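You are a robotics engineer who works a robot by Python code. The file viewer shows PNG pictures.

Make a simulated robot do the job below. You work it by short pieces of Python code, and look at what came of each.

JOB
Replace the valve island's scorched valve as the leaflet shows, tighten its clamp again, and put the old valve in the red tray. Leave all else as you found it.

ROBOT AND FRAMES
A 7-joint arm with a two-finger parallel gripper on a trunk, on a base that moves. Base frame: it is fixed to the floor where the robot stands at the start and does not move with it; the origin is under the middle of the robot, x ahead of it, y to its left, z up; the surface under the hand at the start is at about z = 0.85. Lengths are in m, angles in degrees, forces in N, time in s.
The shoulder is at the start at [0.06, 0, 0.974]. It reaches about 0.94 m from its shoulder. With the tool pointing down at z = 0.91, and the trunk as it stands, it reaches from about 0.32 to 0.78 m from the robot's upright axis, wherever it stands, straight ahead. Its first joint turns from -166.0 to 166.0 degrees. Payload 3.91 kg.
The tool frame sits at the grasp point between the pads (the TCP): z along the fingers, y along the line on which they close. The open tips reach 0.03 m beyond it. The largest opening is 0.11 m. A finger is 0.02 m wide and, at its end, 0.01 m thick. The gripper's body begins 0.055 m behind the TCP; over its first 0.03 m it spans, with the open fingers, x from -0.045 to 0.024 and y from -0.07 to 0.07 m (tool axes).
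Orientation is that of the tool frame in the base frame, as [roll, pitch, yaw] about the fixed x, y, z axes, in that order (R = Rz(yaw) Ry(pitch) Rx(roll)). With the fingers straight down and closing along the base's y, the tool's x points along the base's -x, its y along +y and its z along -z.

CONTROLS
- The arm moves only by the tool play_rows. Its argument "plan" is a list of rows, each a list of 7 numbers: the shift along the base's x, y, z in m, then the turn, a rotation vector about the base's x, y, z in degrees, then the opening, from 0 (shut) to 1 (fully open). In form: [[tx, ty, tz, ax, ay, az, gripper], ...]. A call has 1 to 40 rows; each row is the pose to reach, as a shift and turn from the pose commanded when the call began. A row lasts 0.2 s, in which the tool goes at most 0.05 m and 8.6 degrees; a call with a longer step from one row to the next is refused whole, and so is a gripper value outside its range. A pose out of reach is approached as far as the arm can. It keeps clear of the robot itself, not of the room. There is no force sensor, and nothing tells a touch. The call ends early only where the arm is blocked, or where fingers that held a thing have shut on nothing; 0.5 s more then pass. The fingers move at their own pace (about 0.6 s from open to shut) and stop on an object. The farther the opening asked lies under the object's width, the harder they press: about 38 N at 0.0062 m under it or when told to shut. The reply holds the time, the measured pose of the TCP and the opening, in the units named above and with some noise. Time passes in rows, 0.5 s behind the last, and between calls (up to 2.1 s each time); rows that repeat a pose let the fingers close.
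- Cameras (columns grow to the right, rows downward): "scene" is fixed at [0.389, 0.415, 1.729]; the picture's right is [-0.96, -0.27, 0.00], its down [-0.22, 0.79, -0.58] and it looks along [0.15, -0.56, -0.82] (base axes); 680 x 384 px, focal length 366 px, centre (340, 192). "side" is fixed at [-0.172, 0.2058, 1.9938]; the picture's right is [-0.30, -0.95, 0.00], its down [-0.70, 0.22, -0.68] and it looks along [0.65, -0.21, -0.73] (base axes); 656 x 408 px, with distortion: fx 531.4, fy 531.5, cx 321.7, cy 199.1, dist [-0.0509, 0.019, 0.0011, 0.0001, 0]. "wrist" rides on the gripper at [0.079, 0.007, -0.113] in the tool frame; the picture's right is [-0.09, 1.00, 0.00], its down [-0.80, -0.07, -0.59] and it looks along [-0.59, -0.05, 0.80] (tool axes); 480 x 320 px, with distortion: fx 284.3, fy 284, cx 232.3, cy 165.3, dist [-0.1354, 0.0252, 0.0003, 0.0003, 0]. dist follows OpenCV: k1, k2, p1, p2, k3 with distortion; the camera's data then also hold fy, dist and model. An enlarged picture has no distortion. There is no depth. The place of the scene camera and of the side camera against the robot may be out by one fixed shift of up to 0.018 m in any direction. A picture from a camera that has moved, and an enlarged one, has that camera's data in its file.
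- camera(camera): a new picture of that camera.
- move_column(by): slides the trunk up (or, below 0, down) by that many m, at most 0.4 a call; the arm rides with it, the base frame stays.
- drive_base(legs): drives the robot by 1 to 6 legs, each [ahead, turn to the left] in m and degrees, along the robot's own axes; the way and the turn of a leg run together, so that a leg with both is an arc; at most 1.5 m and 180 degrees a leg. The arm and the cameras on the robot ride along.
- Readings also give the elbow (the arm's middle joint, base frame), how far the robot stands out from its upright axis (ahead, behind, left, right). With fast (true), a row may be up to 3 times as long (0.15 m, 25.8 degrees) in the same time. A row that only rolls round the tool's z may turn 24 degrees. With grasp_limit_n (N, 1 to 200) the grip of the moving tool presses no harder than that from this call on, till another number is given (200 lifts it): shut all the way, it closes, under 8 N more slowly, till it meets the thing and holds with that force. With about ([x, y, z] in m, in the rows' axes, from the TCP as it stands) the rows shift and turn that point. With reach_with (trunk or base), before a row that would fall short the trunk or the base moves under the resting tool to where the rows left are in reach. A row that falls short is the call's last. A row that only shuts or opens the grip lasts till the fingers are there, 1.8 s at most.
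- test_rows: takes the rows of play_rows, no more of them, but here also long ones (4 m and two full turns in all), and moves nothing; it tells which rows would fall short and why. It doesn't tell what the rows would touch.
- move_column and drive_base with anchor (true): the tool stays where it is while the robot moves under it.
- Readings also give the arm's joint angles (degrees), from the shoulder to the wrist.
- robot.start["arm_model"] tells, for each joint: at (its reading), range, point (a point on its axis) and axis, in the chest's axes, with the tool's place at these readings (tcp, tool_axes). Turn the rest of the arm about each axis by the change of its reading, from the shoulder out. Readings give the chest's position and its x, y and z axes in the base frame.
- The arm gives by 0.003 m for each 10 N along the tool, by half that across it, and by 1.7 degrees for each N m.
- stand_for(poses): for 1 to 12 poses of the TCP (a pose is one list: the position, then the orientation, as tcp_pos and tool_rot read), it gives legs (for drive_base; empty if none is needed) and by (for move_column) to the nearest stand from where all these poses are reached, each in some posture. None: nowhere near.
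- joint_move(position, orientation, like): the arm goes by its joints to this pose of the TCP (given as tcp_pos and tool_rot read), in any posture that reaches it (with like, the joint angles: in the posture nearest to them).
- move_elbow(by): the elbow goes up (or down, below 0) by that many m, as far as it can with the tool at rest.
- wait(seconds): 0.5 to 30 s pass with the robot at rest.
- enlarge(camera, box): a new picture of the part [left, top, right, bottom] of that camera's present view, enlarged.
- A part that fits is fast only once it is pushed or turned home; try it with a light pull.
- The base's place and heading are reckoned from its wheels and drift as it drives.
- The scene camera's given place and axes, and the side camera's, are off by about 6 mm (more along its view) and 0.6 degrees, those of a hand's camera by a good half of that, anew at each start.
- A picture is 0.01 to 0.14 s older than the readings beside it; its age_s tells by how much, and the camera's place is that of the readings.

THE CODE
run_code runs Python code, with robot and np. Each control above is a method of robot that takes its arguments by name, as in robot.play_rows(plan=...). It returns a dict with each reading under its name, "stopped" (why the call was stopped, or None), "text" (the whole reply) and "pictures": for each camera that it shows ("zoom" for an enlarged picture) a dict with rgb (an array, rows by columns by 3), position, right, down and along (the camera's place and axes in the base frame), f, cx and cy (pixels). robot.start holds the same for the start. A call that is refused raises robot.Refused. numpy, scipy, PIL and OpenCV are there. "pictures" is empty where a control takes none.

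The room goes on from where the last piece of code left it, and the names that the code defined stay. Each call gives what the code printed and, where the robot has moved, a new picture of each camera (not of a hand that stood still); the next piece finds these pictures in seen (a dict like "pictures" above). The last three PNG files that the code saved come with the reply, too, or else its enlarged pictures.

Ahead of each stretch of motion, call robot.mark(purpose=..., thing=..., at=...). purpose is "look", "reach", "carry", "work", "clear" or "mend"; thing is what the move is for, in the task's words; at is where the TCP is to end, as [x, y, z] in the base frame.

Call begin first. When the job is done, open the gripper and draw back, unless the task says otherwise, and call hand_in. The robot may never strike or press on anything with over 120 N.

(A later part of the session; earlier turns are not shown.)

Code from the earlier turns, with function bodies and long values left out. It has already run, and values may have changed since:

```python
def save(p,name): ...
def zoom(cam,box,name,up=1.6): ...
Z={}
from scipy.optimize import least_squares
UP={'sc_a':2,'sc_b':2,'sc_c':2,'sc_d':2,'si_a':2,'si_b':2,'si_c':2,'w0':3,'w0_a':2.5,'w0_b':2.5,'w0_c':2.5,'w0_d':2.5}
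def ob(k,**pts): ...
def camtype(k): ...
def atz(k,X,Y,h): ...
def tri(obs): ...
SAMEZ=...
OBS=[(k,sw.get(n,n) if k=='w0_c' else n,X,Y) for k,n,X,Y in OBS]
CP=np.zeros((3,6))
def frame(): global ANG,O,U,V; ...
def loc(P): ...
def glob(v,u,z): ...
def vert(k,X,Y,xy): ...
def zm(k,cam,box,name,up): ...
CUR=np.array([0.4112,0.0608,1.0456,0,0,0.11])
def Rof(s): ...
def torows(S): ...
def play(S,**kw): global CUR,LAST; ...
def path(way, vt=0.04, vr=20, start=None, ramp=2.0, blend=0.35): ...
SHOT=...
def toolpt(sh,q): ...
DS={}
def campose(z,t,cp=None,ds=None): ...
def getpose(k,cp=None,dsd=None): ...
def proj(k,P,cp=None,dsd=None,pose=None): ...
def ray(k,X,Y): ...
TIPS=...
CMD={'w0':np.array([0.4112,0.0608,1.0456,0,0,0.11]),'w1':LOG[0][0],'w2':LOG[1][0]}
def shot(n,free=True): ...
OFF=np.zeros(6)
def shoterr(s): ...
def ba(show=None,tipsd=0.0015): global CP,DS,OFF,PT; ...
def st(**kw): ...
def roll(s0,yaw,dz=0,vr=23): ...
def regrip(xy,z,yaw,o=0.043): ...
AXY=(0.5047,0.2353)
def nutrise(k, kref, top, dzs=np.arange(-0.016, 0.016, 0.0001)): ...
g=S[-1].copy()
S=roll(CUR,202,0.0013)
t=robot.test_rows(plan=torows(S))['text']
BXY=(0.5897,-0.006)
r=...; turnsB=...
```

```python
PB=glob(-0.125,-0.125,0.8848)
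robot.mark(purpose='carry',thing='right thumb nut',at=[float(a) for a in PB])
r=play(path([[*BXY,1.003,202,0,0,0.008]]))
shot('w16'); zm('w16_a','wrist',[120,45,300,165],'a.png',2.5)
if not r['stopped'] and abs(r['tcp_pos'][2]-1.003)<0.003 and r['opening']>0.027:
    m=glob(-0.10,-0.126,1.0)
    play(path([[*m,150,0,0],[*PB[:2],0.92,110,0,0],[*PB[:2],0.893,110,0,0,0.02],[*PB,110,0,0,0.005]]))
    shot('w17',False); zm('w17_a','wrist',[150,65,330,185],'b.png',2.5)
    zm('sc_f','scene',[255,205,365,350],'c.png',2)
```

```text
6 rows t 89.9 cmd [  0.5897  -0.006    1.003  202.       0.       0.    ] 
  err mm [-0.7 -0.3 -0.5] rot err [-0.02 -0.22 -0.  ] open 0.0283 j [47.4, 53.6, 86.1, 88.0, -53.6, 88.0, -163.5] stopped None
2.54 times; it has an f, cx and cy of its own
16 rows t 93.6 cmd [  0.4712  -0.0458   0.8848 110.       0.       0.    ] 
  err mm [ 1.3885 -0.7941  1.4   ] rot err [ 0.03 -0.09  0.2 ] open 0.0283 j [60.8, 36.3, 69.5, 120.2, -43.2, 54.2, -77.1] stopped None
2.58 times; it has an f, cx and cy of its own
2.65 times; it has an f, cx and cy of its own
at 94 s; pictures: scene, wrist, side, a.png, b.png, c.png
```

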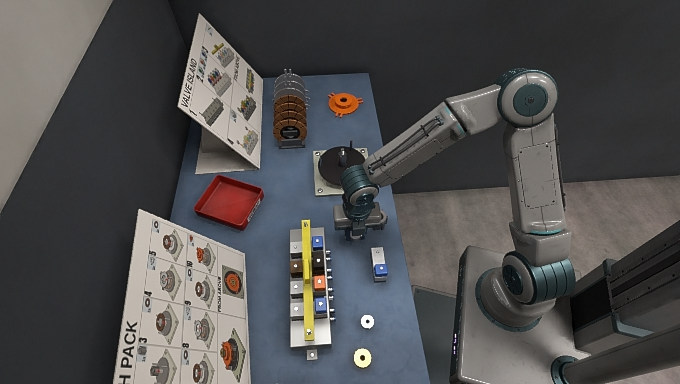

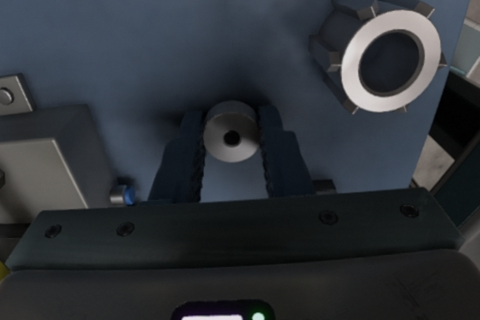

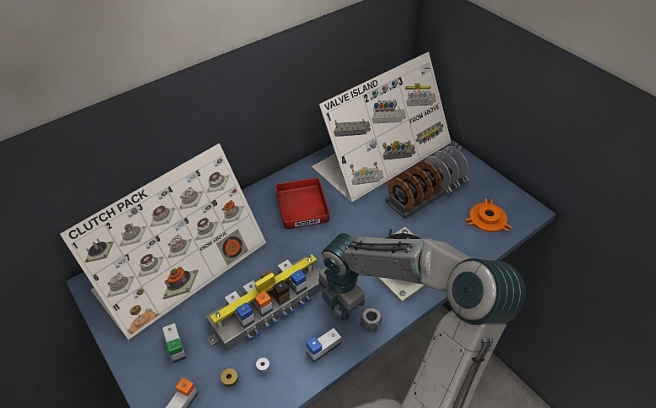

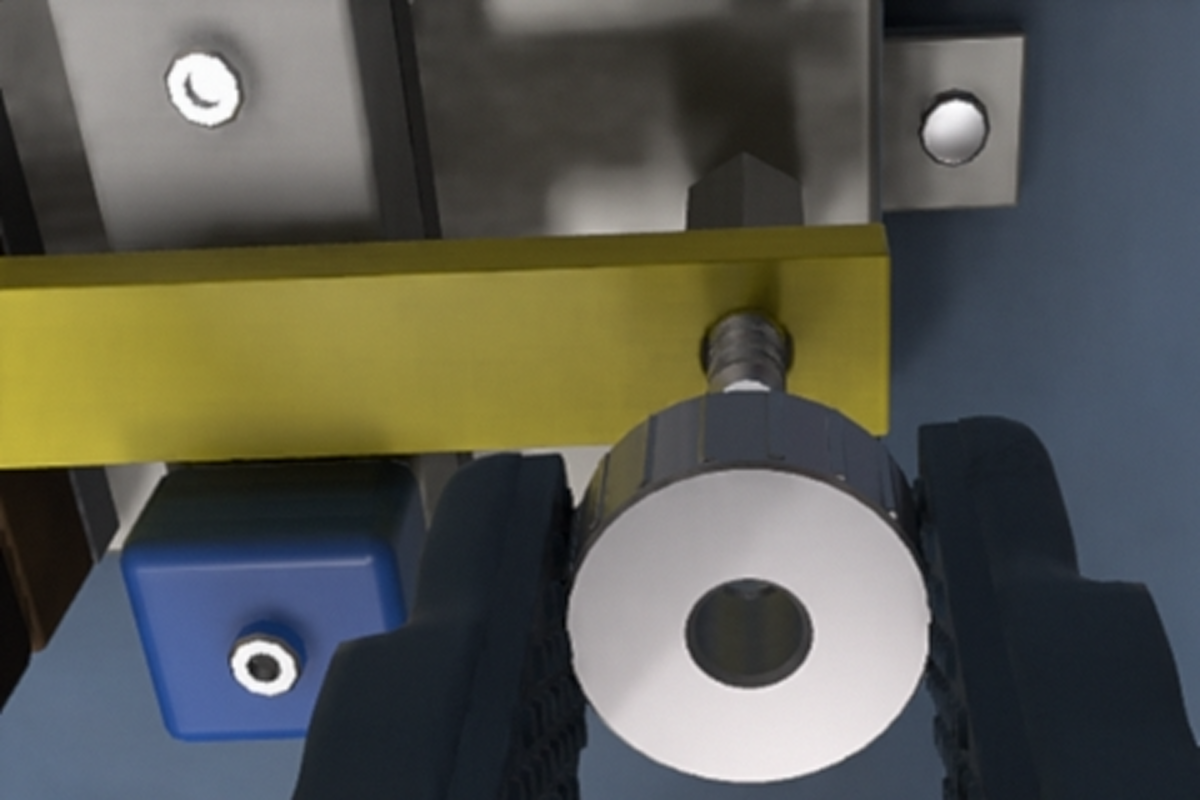

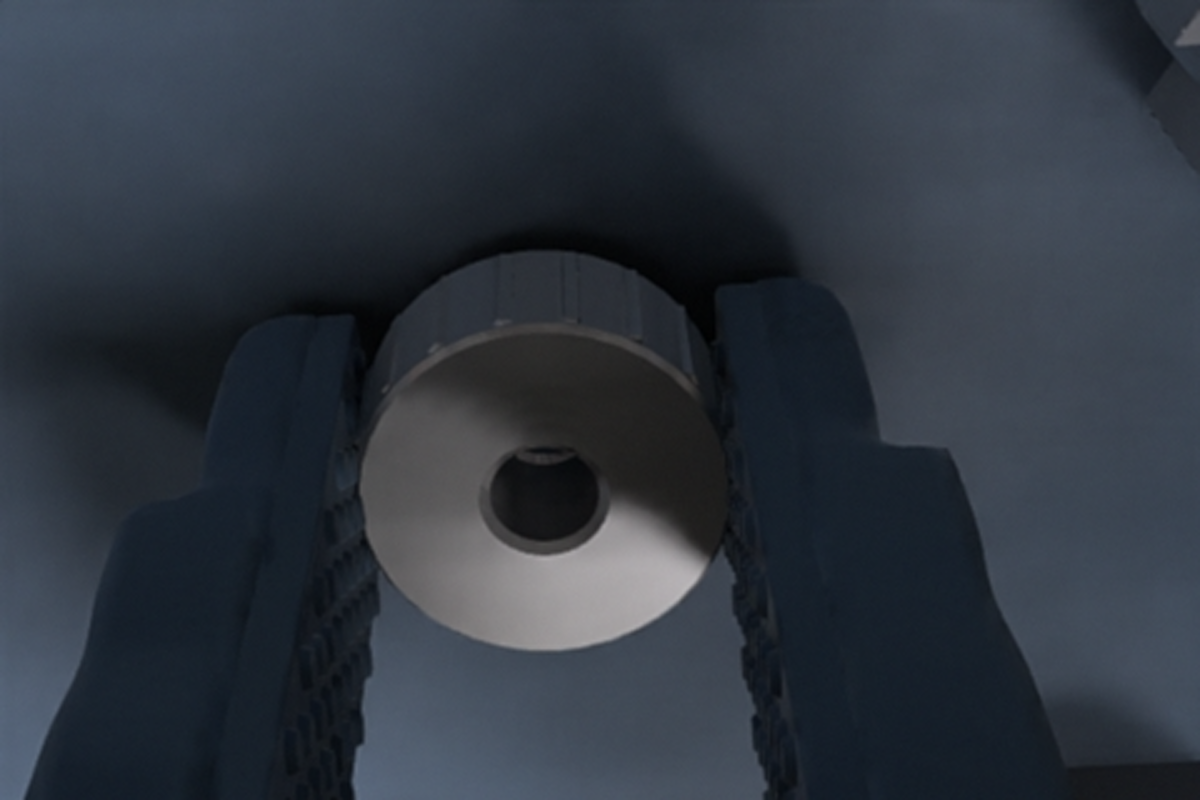

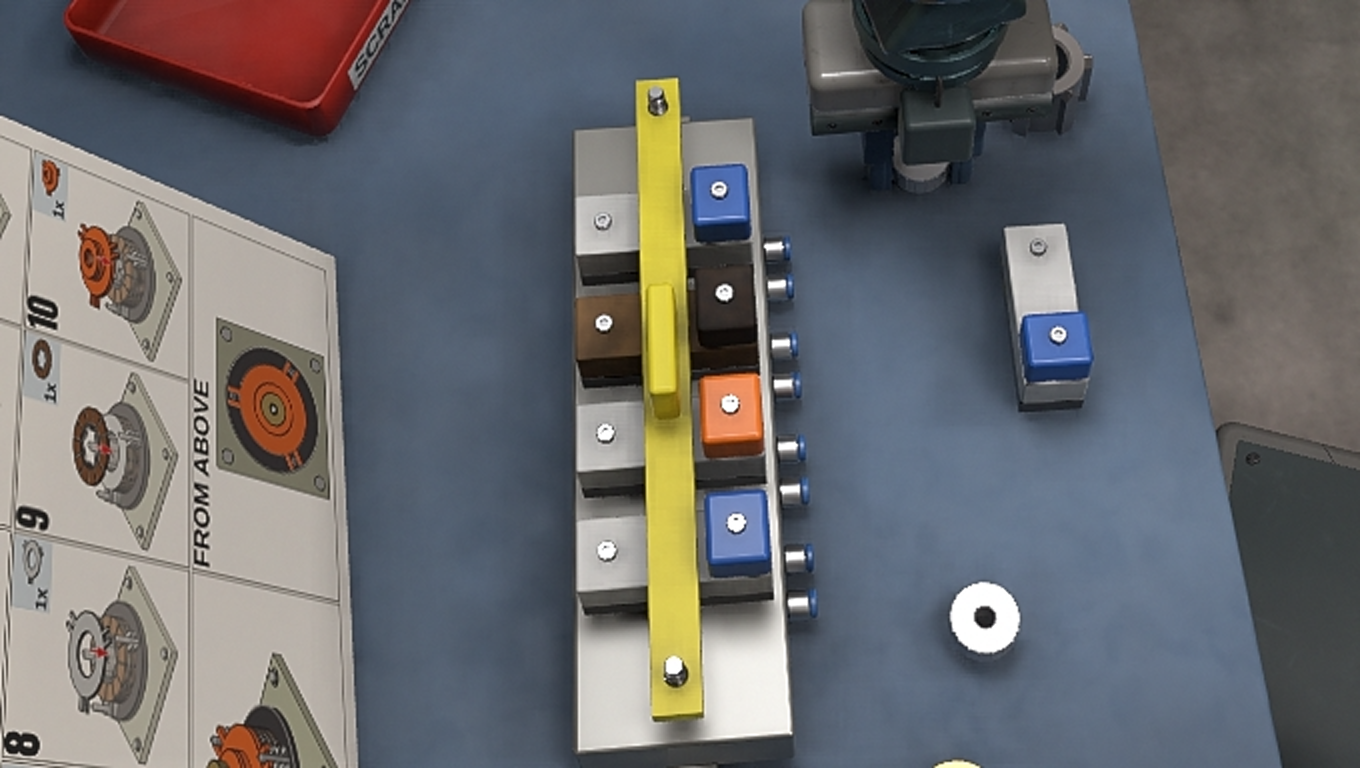

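```python
robot.mark(purpose='clear',thing='right thumb nut',at=[float(PB[0]),float(PB[1]),0.93])
play([st(o=0.046)])
shot('w18'); zm('w18_a','wrist',[150,65,330,185],'a.png',2.5)
HXY=(np.array(AXY)+np.array(BXY))/2
d=np.array(AXY)-np.array(BXY);print(HXY,np.degrees(np.arctan2(d[1],d[0])),np.linalg.norm(d))
YB=109.45
robot.mark(purpose='reach',thing='clamp bar',at=[float(HXY[0]),float(HXY[1]),0.977])
S=path([[*PB[:2],0.92,110,0,0.046,0.025],[*glob(-0.10,-0.10,1.0),YB,0,0.04],[*glob(-0.01,-0.01,1.025),YB,0,0.032],[*HXY,1.003,YB,0,0.032,0.02]])
play(S)
shot('w19'); zm('w19_a','wrist',[110,20,350,180],'b.png',2.5)
zm('si_f','side',[295,290,395,358],'c.png',2)
```

```text
1 rows t 94.1 cmd [  0.4712  -0.0458   0.8848 110.       0.       0.046 ] 
  err mm [ 1.3885 -0.6941  1.3   ] rot err [ 0.03 -0.09  0.2 ] open 0.0455 j [60.7, 36.3, 69.5, 120.2, -43.2, 54.2, -77.1] stopped None
2.58 times; it has an f, cx and cy of its own
[0.5472 0.1147] 109.40525063812674 0.25583332464712255
11 rows t 96.7 cmd [  0.5472   0.1147   1.003  109.45     0.       0.032 ] 
  err mm [-1.9   0.75 -1.5 ] rot err [-0.09 -0.03 -0.15] open 0.0336 j [33.3, 36.0, 68.8, 94.6, -35.0, 74.0, -67.4] stopped None
1.88 times; it has an f, cx and cy of its own
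6.00 times; it has an f, cx and cy of its own
at 97 s; pictures: scene, wrist, side, a.png, b.png, c.png
```

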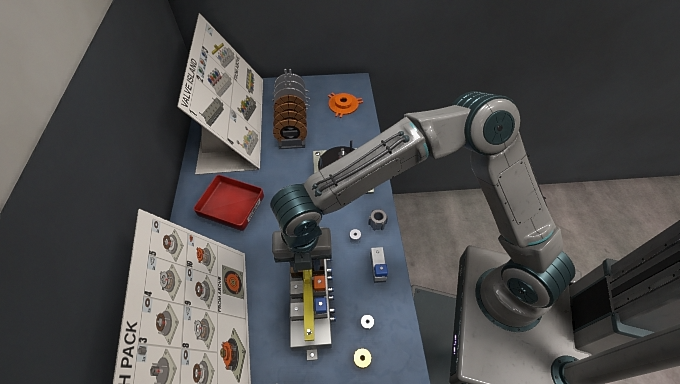

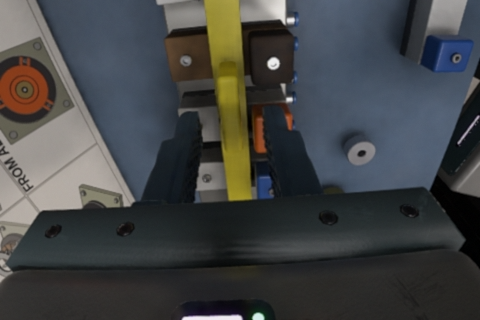

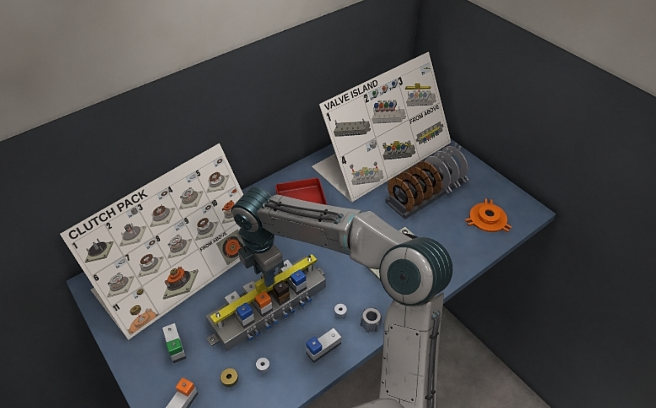

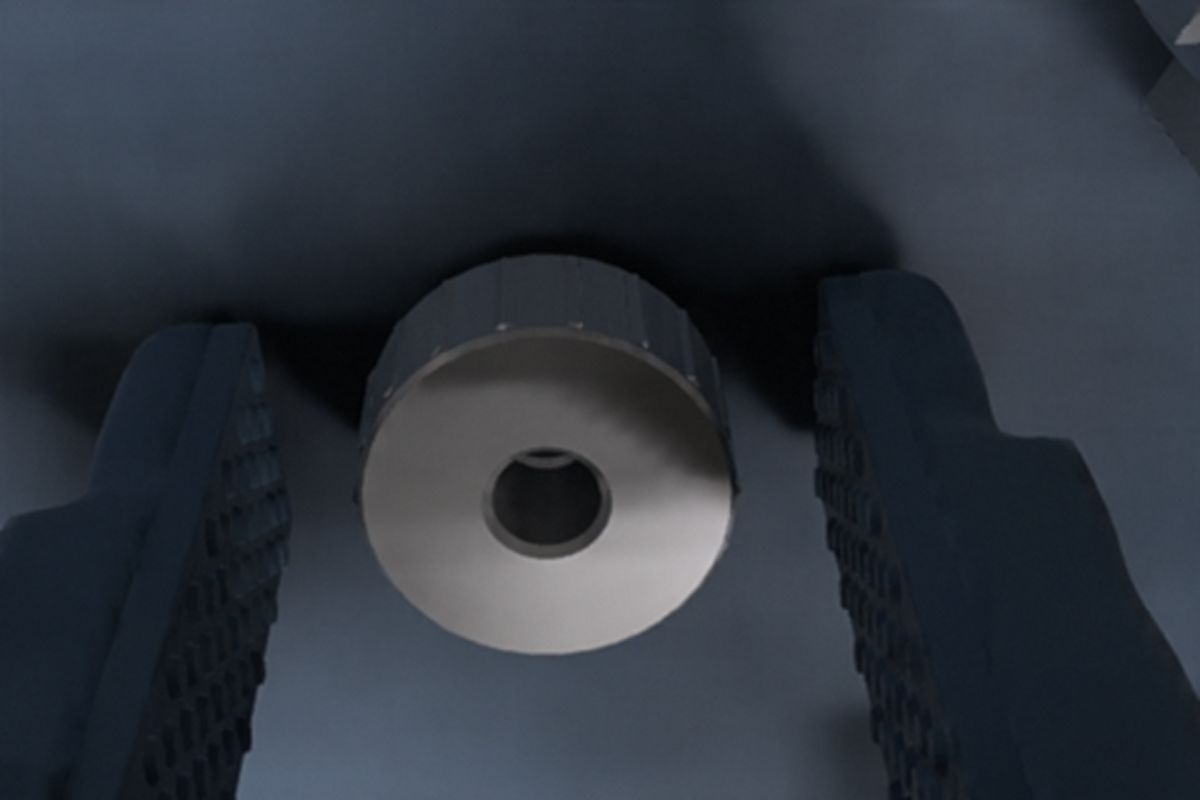

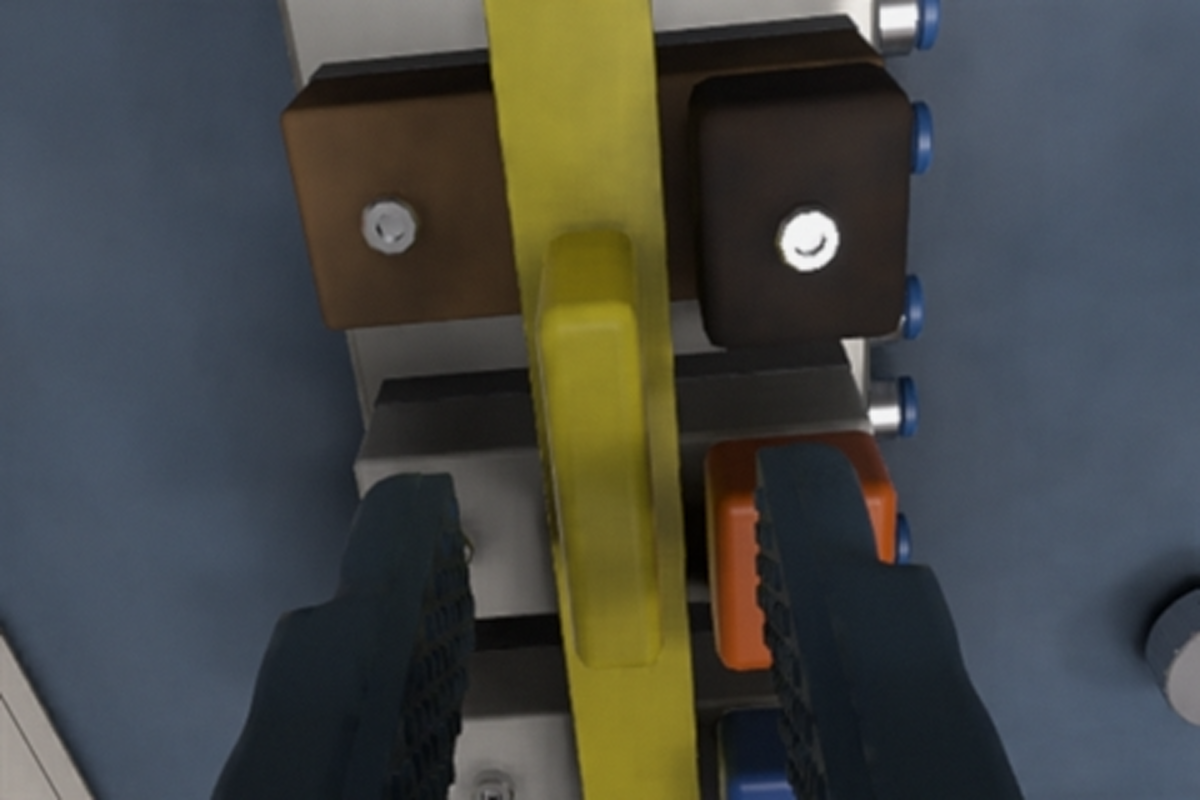

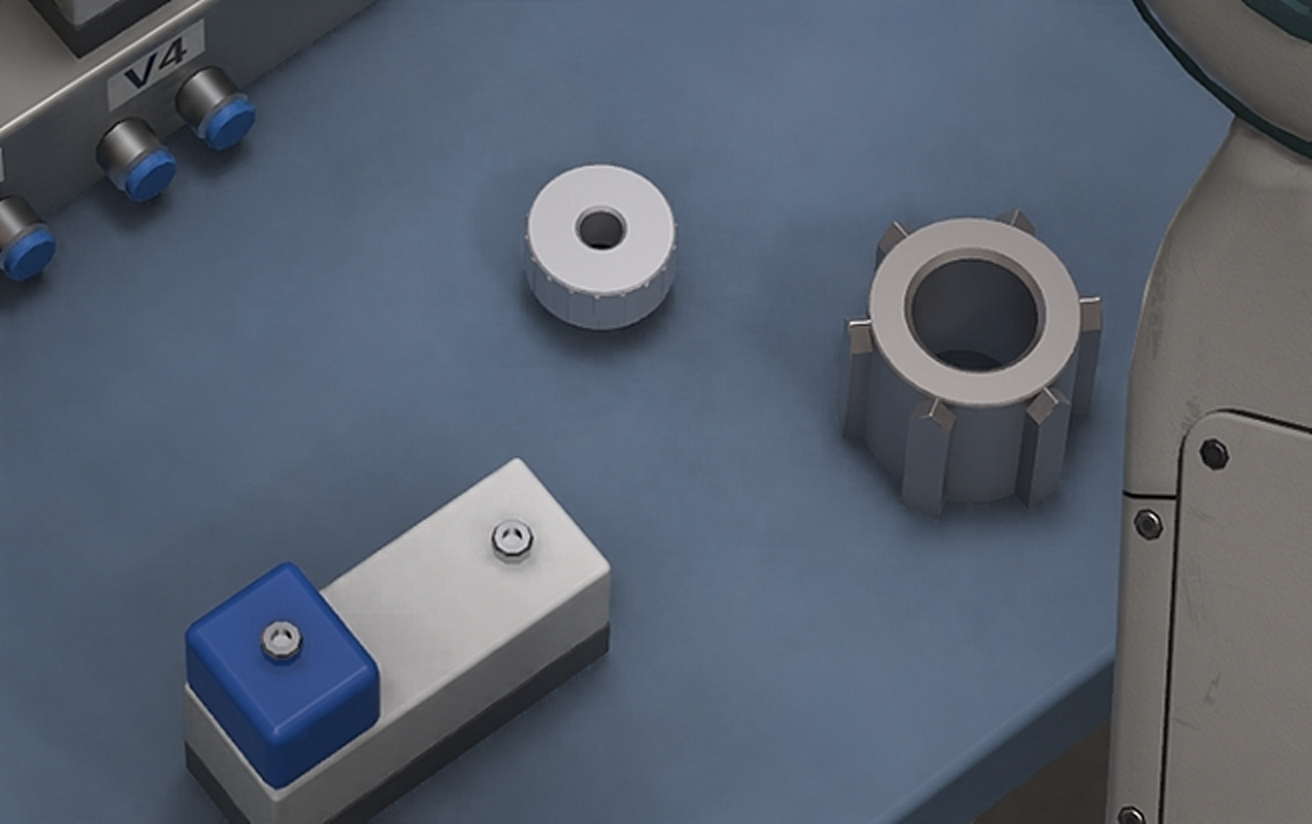

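```python
zm('w19_b','wrist',[300,30,480,180],'a.png',2.5)
zm('si_B','side',[265,235,365,303],'b.png',2)
zm('sc_A','scene',[275,295,345,359],'c.png',2)
```

```text
1.85 times; it has an f, cx and cy of its own
6.04 times; it has an f, cx and cy of its own
6.00 times; it has an f, cx and cy of its own
at 97 s; pictures: a.png, b.png, c.png
```

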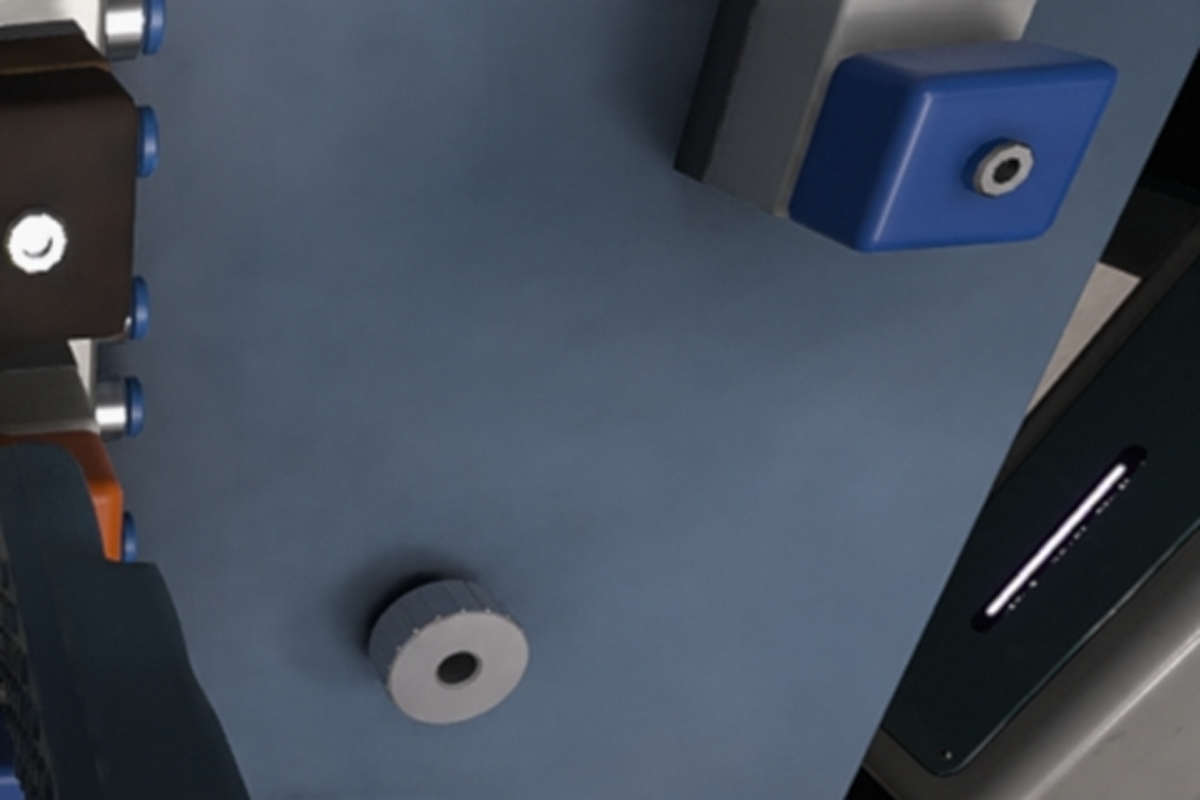

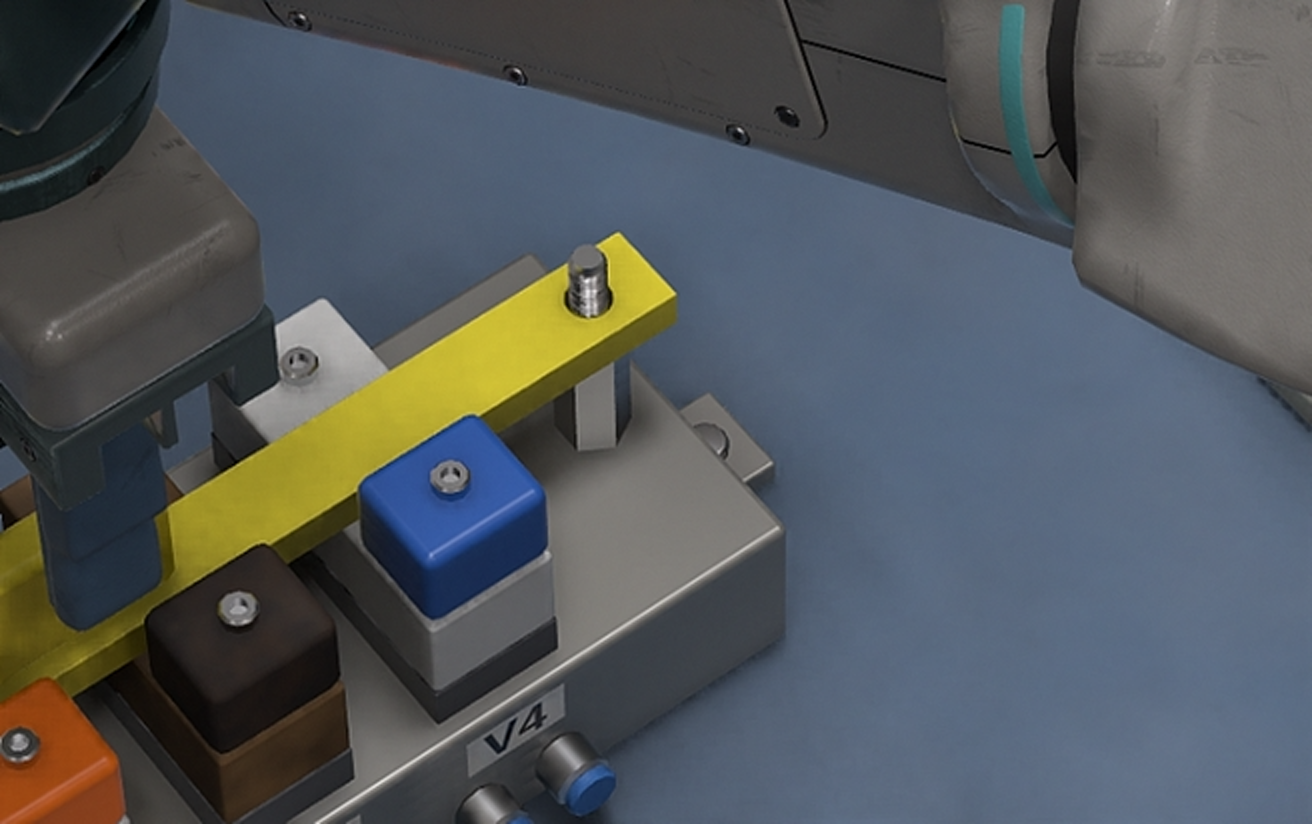

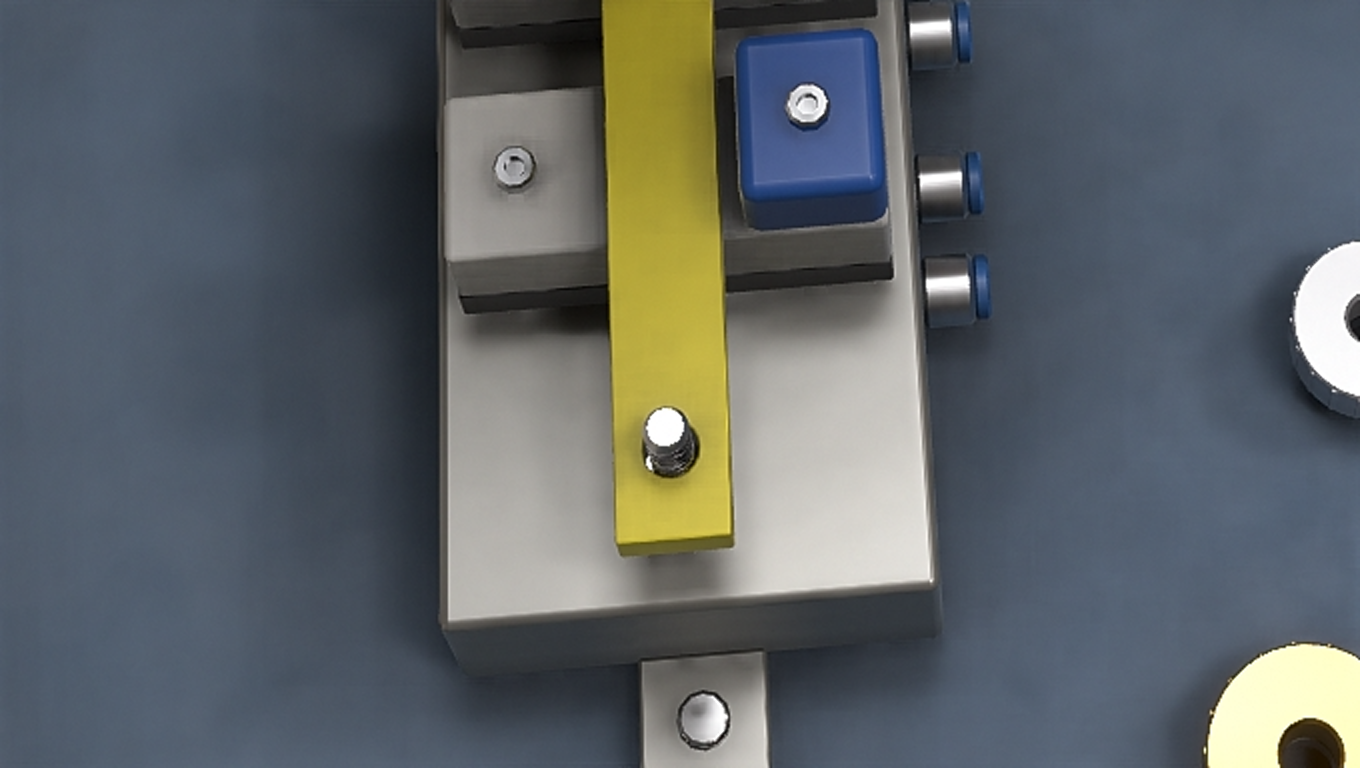

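```python
zm('si_A','side',[175,275,275,343],'a.png',2)
zm('sc_g','scene',[330,205,400,269],'b.png',2)
```

```text
5.98 times; it has an f, cx and cy of its own
6.00 times; it has an f, cx and cy of its own
at 97 s; pictures: a.png, b.png
```

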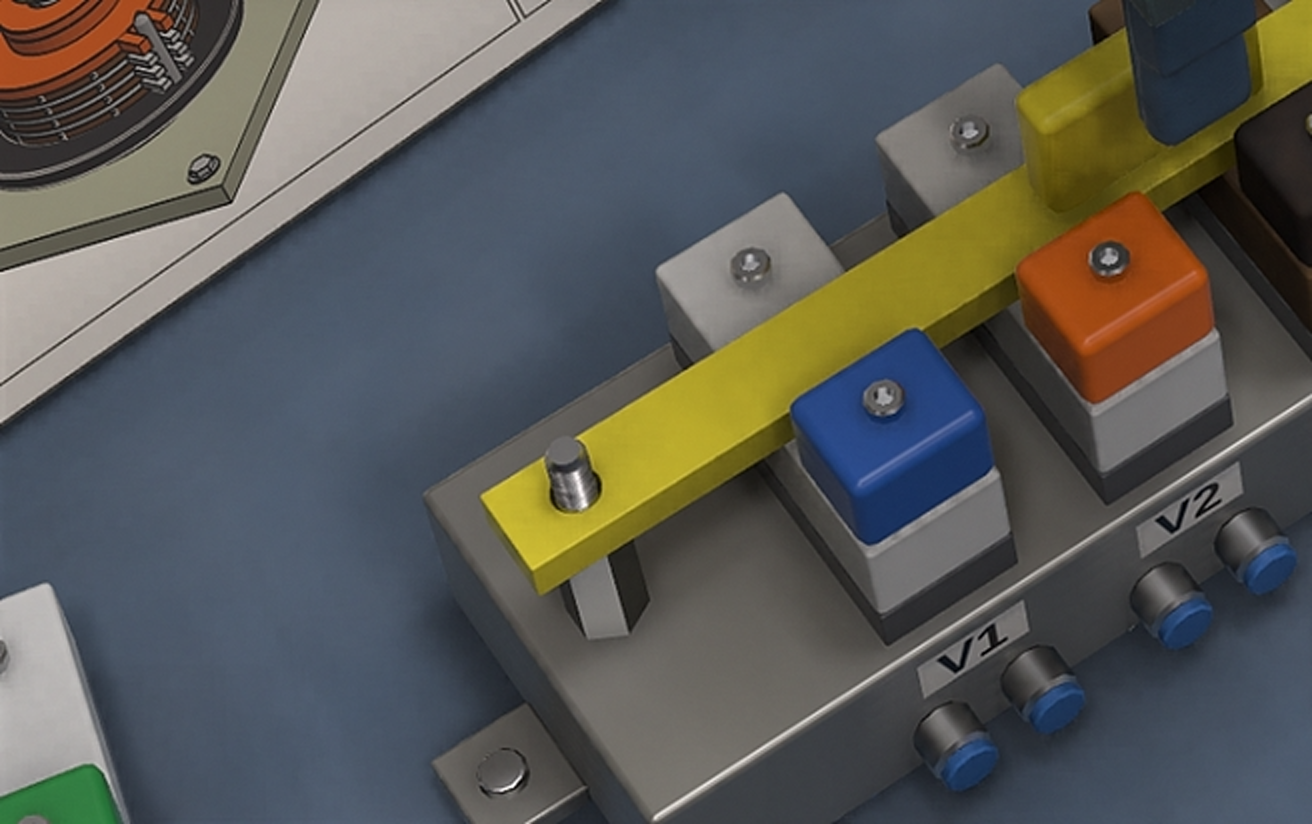

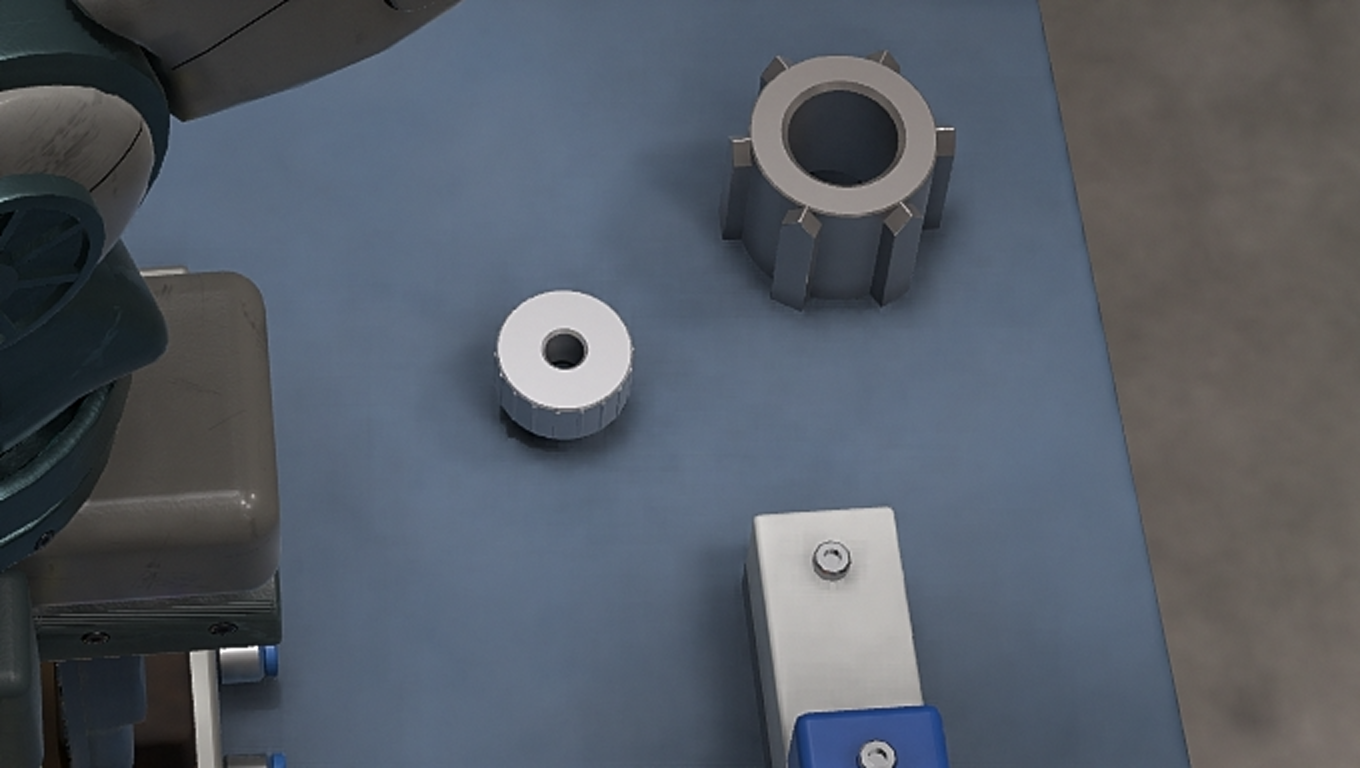

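```python
ob('w19_a',r3=(389,227),c3=(808,240),r1=(493,793));ob('w19_b',nA2=(458,667),bc=(1005,170))
ob('w16_a',r4=(204,90),c4=(264,668),tabB=(955,129));ob('w12_a',tabB=(750,126))
ob('w18_a',nB2=(547,503));ob('si_f',nB2=(601.5,228));ob('sc_g',nB2=(565,349),br=(832,557))
ob('si_B',c4=(450,475),r4=(299,362),cornB=(782,527),stB=(588,259));ob('sc_f',stB=(656,96));ob('sc_A',stA=(665,426));ob('si_A',stA=(565,453))
SAMEZ+=[['nA2','nB2'],['tab','tabB'],['stA','stB']]
import inspect
def ba(show=None,tipsd=0.0015):
    global CP,PT,DS,OFF
    names=sorted({o[1] for o in OBS}); shots=sorted({o[0].split('_')[0] for o in OBS if camtype(o[0])==2}); keys={o[0] for o in OBS}
    x0=[]
    for n in names:
        oo=[(o[0],o[2],o[3]) for o in OBS if o[1]==n]
        x0.append(PT[n] if n in PT else (tri(oo) if len({camtype(o[0]) for o in oo})>1 else atz(*oo[0],0.87)))
    m=24+6*len(shots); SE={s:shoterr(s) for s in shots if s in CMD}
    TQ=[toolpt(k.split('_')[0],[0.0095*sx,sy*SHOT[k.split('_')[0]][2]/2,0.03]) for k,sx,sy,X,Y in TIPS]
    NQ=toolpt('w3',[0,0,0.0138])
    G={k:([names.index(o[1]) for o in OBS if o[0]==k],np.array([o[2:] for o in OBS if o[0]==k]),np.array([0.0006 if ('corn' in o[1] or o[1][:2] in('gt','gb') or Z[k]['f']<300) else 0.0002 for o in OBS if o[0]==k])) for k in sorted(keys)}
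    order=[o for k in G for o in OBS if o[0]==k]
    def res(x):
        cp=x[:18].reshape(3,6);off=x[18:24];dsd=dict(zip(shots,x[24:m].reshape(-1,6)));PP=x[m:].reshape(-1,3);P=dict(zip(names,PP));r=[]
        for k,(ii,XY,sg) in G.items():
            d=np.linalg.norm(PP[ii]-Z[k]['position'],axis=1)
            r+=list(((proj(k,PP[ii],cp,dsd)-XY)/UP[k]/Z[k]['f']*(d/sg)[:,None]).ravel())
        for t in range(3):
            r+=list(cp[t,:3]/np.radians(0.5 if t<2 else 0.3));r+=list(cp[t,3:]/(0.010 if t<2 else 0.003))
        r+=list(off[:3]/np.radians(0.15))+list(off[3:]/0.0006)
        for s in shots:
            r+=list(dsd[s][:3]/np.radians(0.15))+list(dsd[s][3:]/0.0007)
            if s in SE:
                e=SE[s]+dsd[s]-off; r+=list(e[:3]/np.radians(0.12))+list(e[3:]/0.0006)
        for g in SAMEZ:
            g=[n for n in g if n in P]
            for n in g[1:]: r.append((P[n][2]-P[g[0]][2])/0.0002)
        for (k,sx,sy,X,Y),Q in zip(TIPS,TQ):
            r+=list((proj(k,Q,cp,{})-[X,Y])/UP[k]/Z[k]['f']*0.16/tipsd)
        r.append((proj('w3_a',NQ,cp,{})[0]-545)/3)
        return np.array(r)
    s=least_squares(res,np.r_[CP.ravel(),OFF,np.ravel([DS.get(s,np.zeros(6)) for s in shots]),np.ravel(x0)],x_scale=0.001,max_nfev=12)
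    CP=s.x[:18].reshape(3,6);OFF=s.x[18:24];DS=dict(zip(shots,s.x[24:m].reshape(-1,6)));PT=dict(zip(names,s.x[m:].reshape(-1,3)))
    sd=np.sqrt(np.diag(np.linalg.pinv(s.jac.T@s.jac)))
    print('cost',s.cost,len(s.fun));print(np.c_[np.degrees(CP[:,:3]),CP[:,3:]*1000].round(2));print('OFF',np.degrees(OFF[:3]),OFF[3:]*1000)
    for k in shots: print(k,np.degrees(DS[k][:3]).round(2),(DS[k][3:]*1000).round(2), 'vs cmd',((SE[k]+DS[k])*np.r_[[57.3]*3,[1000]*3]).round(2) if k in SE else '')
    frame()
    for i,n in enumerate(names):
        if show is None or n in show: print(n,PT[n],sd[m+3*i:m+3+3*i],loc(PT[n]))
    for i,o in enumerate(order):
        if np.abs(s.fun[2*i:2*i+2]).max()>2: print('big',o,s.fun[2*i:2*i+2])
    print('ANG',ANG,'O',O)
ba()
```

```text
cost 90.46367788248627 395
[[ -0.14   0.44   0.26   5.59  -5.81  -6.78]
 [ -0.09  -0.19   0.17  18.49 -11.05  -6.34]
 [ -0.14   0.31  -0.19  -1.06   1.17   3.22]]
OFF [-0.0015  0.0274  0.0727] [-0.0767  0.1602 -0.1745]
w0 [ 0.08  0.14 -0.04] [-0.02  0.72 -0.28] vs cmd [ 0.08  0.04  0.06 -0.42  1.12  0.12]
w1 [-0.02 -0.01  0.01] [-0.79 -0.48  0.63] vs cmd [-0.23  0.05  0.01 -0.74 -0.54 -0.37]
w11 [-0.03 -0.06 -0.02] [-0.8   0.24  0.58] vs cmd [0.03 0.07 0.08 0.56 1.16 0.08]
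w12 [-0.04 -0.1   0.11] [-0.18 -0.49 -0.04] vs cmd [ 0.08  0.15  0.31 -0.38 -1.49  0.06]
w16 [0.01 0.13 0.02] [0.8  0.57 0.12] vs cmd [-0.01 -0.09  0.02  0.1   0.27 -0.38]
w18 [-0.02  0.06 -0.08] [ 0.13  0.37 -1.08] vs cmd [ 0.01 -0.03  0.12  1.52 -0.32  0.22]
w19 [0.12 0.02 0.03] [ 0.4  -0.75  0.2 ] vs cmd [ 0.03 -0.02 -0.12 -1.5  -0.   -1.3 ]
w2 [ 0.18 -0.06  0.01] [-0.28  0.92 -0.6 ] vs cmd [ 0.04  0.08  0.21 -0.38  0.62  0.  ]
w4 [ 0.01 -0.03 -0.15] [-0.05 -0.32  0.91] vs cmd 
w9 [ 0.09 -0.05  0.1 ] [ 0.78 -0.92 -0.08] vs cmd [-0.04  0.01  0.    0.48  0.78 -0.18]
bc [0.3868 0.0452 0.9087] [0.0003 0.0003 0.001 ] [-0.174  -0.0114  0.9087]
br [ 0.4043 -0.006   0.8866] [0.0003 0.0004 0.001 ] [-0.1747 -0.0655  0.8866]
brass [0.3856 0.2419 0.8711] [0.0003 0.0004 0.001 ] [-0.1094  0.1744  0.8711]
c1 [0.4965 0.1756 0.9483] [0.0003 0.0003 0.001 ] [-0.0271  0.0748  0.9483]
c2 [0.5134 0.1286 0.9484] [0.0003 0.0003 0.001 ] [-0.0269  0.0249  0.9484]
c3 [0.53   0.0815 0.9483] [0.0003 0.0003 0.001 ] [-0.0269 -0.0251  0.9483]
c4 [0.5467 0.0345 0.9484] [0.0003 0.0003 0.001 ] [-0.0269 -0.075   0.9484]
cornA [0.4575 0.2348 0.8888] [0.0004 0.0004 0.0011] [-0.044   0.1437  0.8888]
cornAr [0.54   0.2644 0.8888] [0.0004 0.0004 0.0011] [0.0436 0.1439 0.8888]
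cornB [ 0.5536 -0.0357  0.8888] [0.0006 0.0005 0.0011] [-0.0439 -0.1434  0.8888]
gb1 [0.4648 0.3568 0.8501] [0.0006 0.0007 0.0011] [0.0036 0.2562 0.8501]
gb2 [0.4684 0.3276 0.8501] [0.0005 0.0005 0.0011] [-0.0027  0.2274  0.8501]
gc [0.4792 0.344  0.9086] [0.0004 0.0004 0.001 ] [0.0129 0.2393 0.9086]
gr [0.5326 0.3506 0.8866] [0.0004 0.0005 0.001 ] [0.0655 0.2277 0.8866]
gt1 [0.543  0.3663 0.8833] [0.0005 0.0006 0.0011] [0.0805 0.2389 0.8833]
gt2 [0.5466 0.3373 0.8833] [0.0005 0.0005 0.0011] [0.0742 0.2105 0.8833]
nA2 [0.3915 0.1641 0.8715] [0.0003 0.0003 0.001 ] [-0.1298  0.099   0.8715]
nB2 [ 0.4708 -0.0471  0.8717] [0.0004 0.0004 0.001 ] [-0.1257 -0.1265  0.8717]
nutA [0.5042 0.2347 0.9553] [0.0003 0.0003 0.001 ] [-0.      0.128   0.9553]
nutB [ 0.5898 -0.0064  0.9553] [0.0004 0.0003 0.001 ] [-0.     -0.128   0.9553]
r1 [0.5473 0.1937 0.9266] [0.0003 0.0003 0.001 ] [0.0268 0.0749 0.9266]
r2 [0.5642 0.1466 0.9265] [0.0003 0.0003 0.001 ] [0.027  0.0249 0.9265]
r3 [0.581  0.0997 0.9266] [0.0003 0.0003 0.001 ] [ 0.0272 -0.025   0.9266]
r4 [0.5976 0.0526 0.9266] [0.0003 0.0003 0.001 ] [ 0.027  -0.075   0.9266]
stA [0.5045 0.2345 0.946 ] [0.0004 0.0003 0.0011] [0.0001 0.1276 0.946 ]
stB [ 0.5897 -0.006   0.9459] [0.0004 0.0004 0.0011] [ 0.0001 -0.1275  0.9459]
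tab [0.4945 0.262  0.8576] [0.0003 0.0003 0.001 ] [-0.0001  0.1569  0.8576]
tabB [ 0.5995 -0.0336  0.8576] [0.0004 0.0004 0.0011] [ 0.0001 -0.1568  0.8576]
big ('sc_f', 'stB', 656, 96) [-0.6076 -3.3807]
big ('si_B', 'stB', 588, 259) [-2.1044  2.5292]
ANG 19.533382772318316 O [0.547  0.1141 0.    ]
at 97 s; pictures: none, as the robot has not moved
```

```python
OBS=[o for o in OBS if not(o[0]=='sc_f')]
HXY=np.array([0.5473,0.1142]);YB=19.53+90
robot.mark(purpose='reach',thing='clamp bar',at=[float(HXY[0]),float(HXY[1]),0.9775])
S=path([[*HXY,0.9775,YB,0,0.024,0.012]]);g=S[-1].copy();g[5]=0
play(np.vstack([S,[g]]))
shot('w20',False); zm('w20_a','wrist',[110,20,350,180],'a.png',2.5)
zm('si_A2','side',[175,275,275,343],'b.png',2)
zm('si_B2','side',[265,235,365,303],'c.png',2)
```

```text
6 rows t 98.4 cmd [  0.5473   0.1142   0.9775 109.53     0.       0.    ] 
  err mm [-0.2  0.  -0.2] rot err [-0.09 -0.03 -0.23] open 0.0115 j [33.0, 38.0, 68.2, 96.8, -37.2, 71.4, -65.8] stopped None
1.88 times; it has an f, cx and cy of its own
5.98 times; it has an f, cx and cy of its own
6.04 times; it has an f, cx and cy of its own
at 98 s; pictures: scene, wrist, side, a.png, b.png, c.png
```

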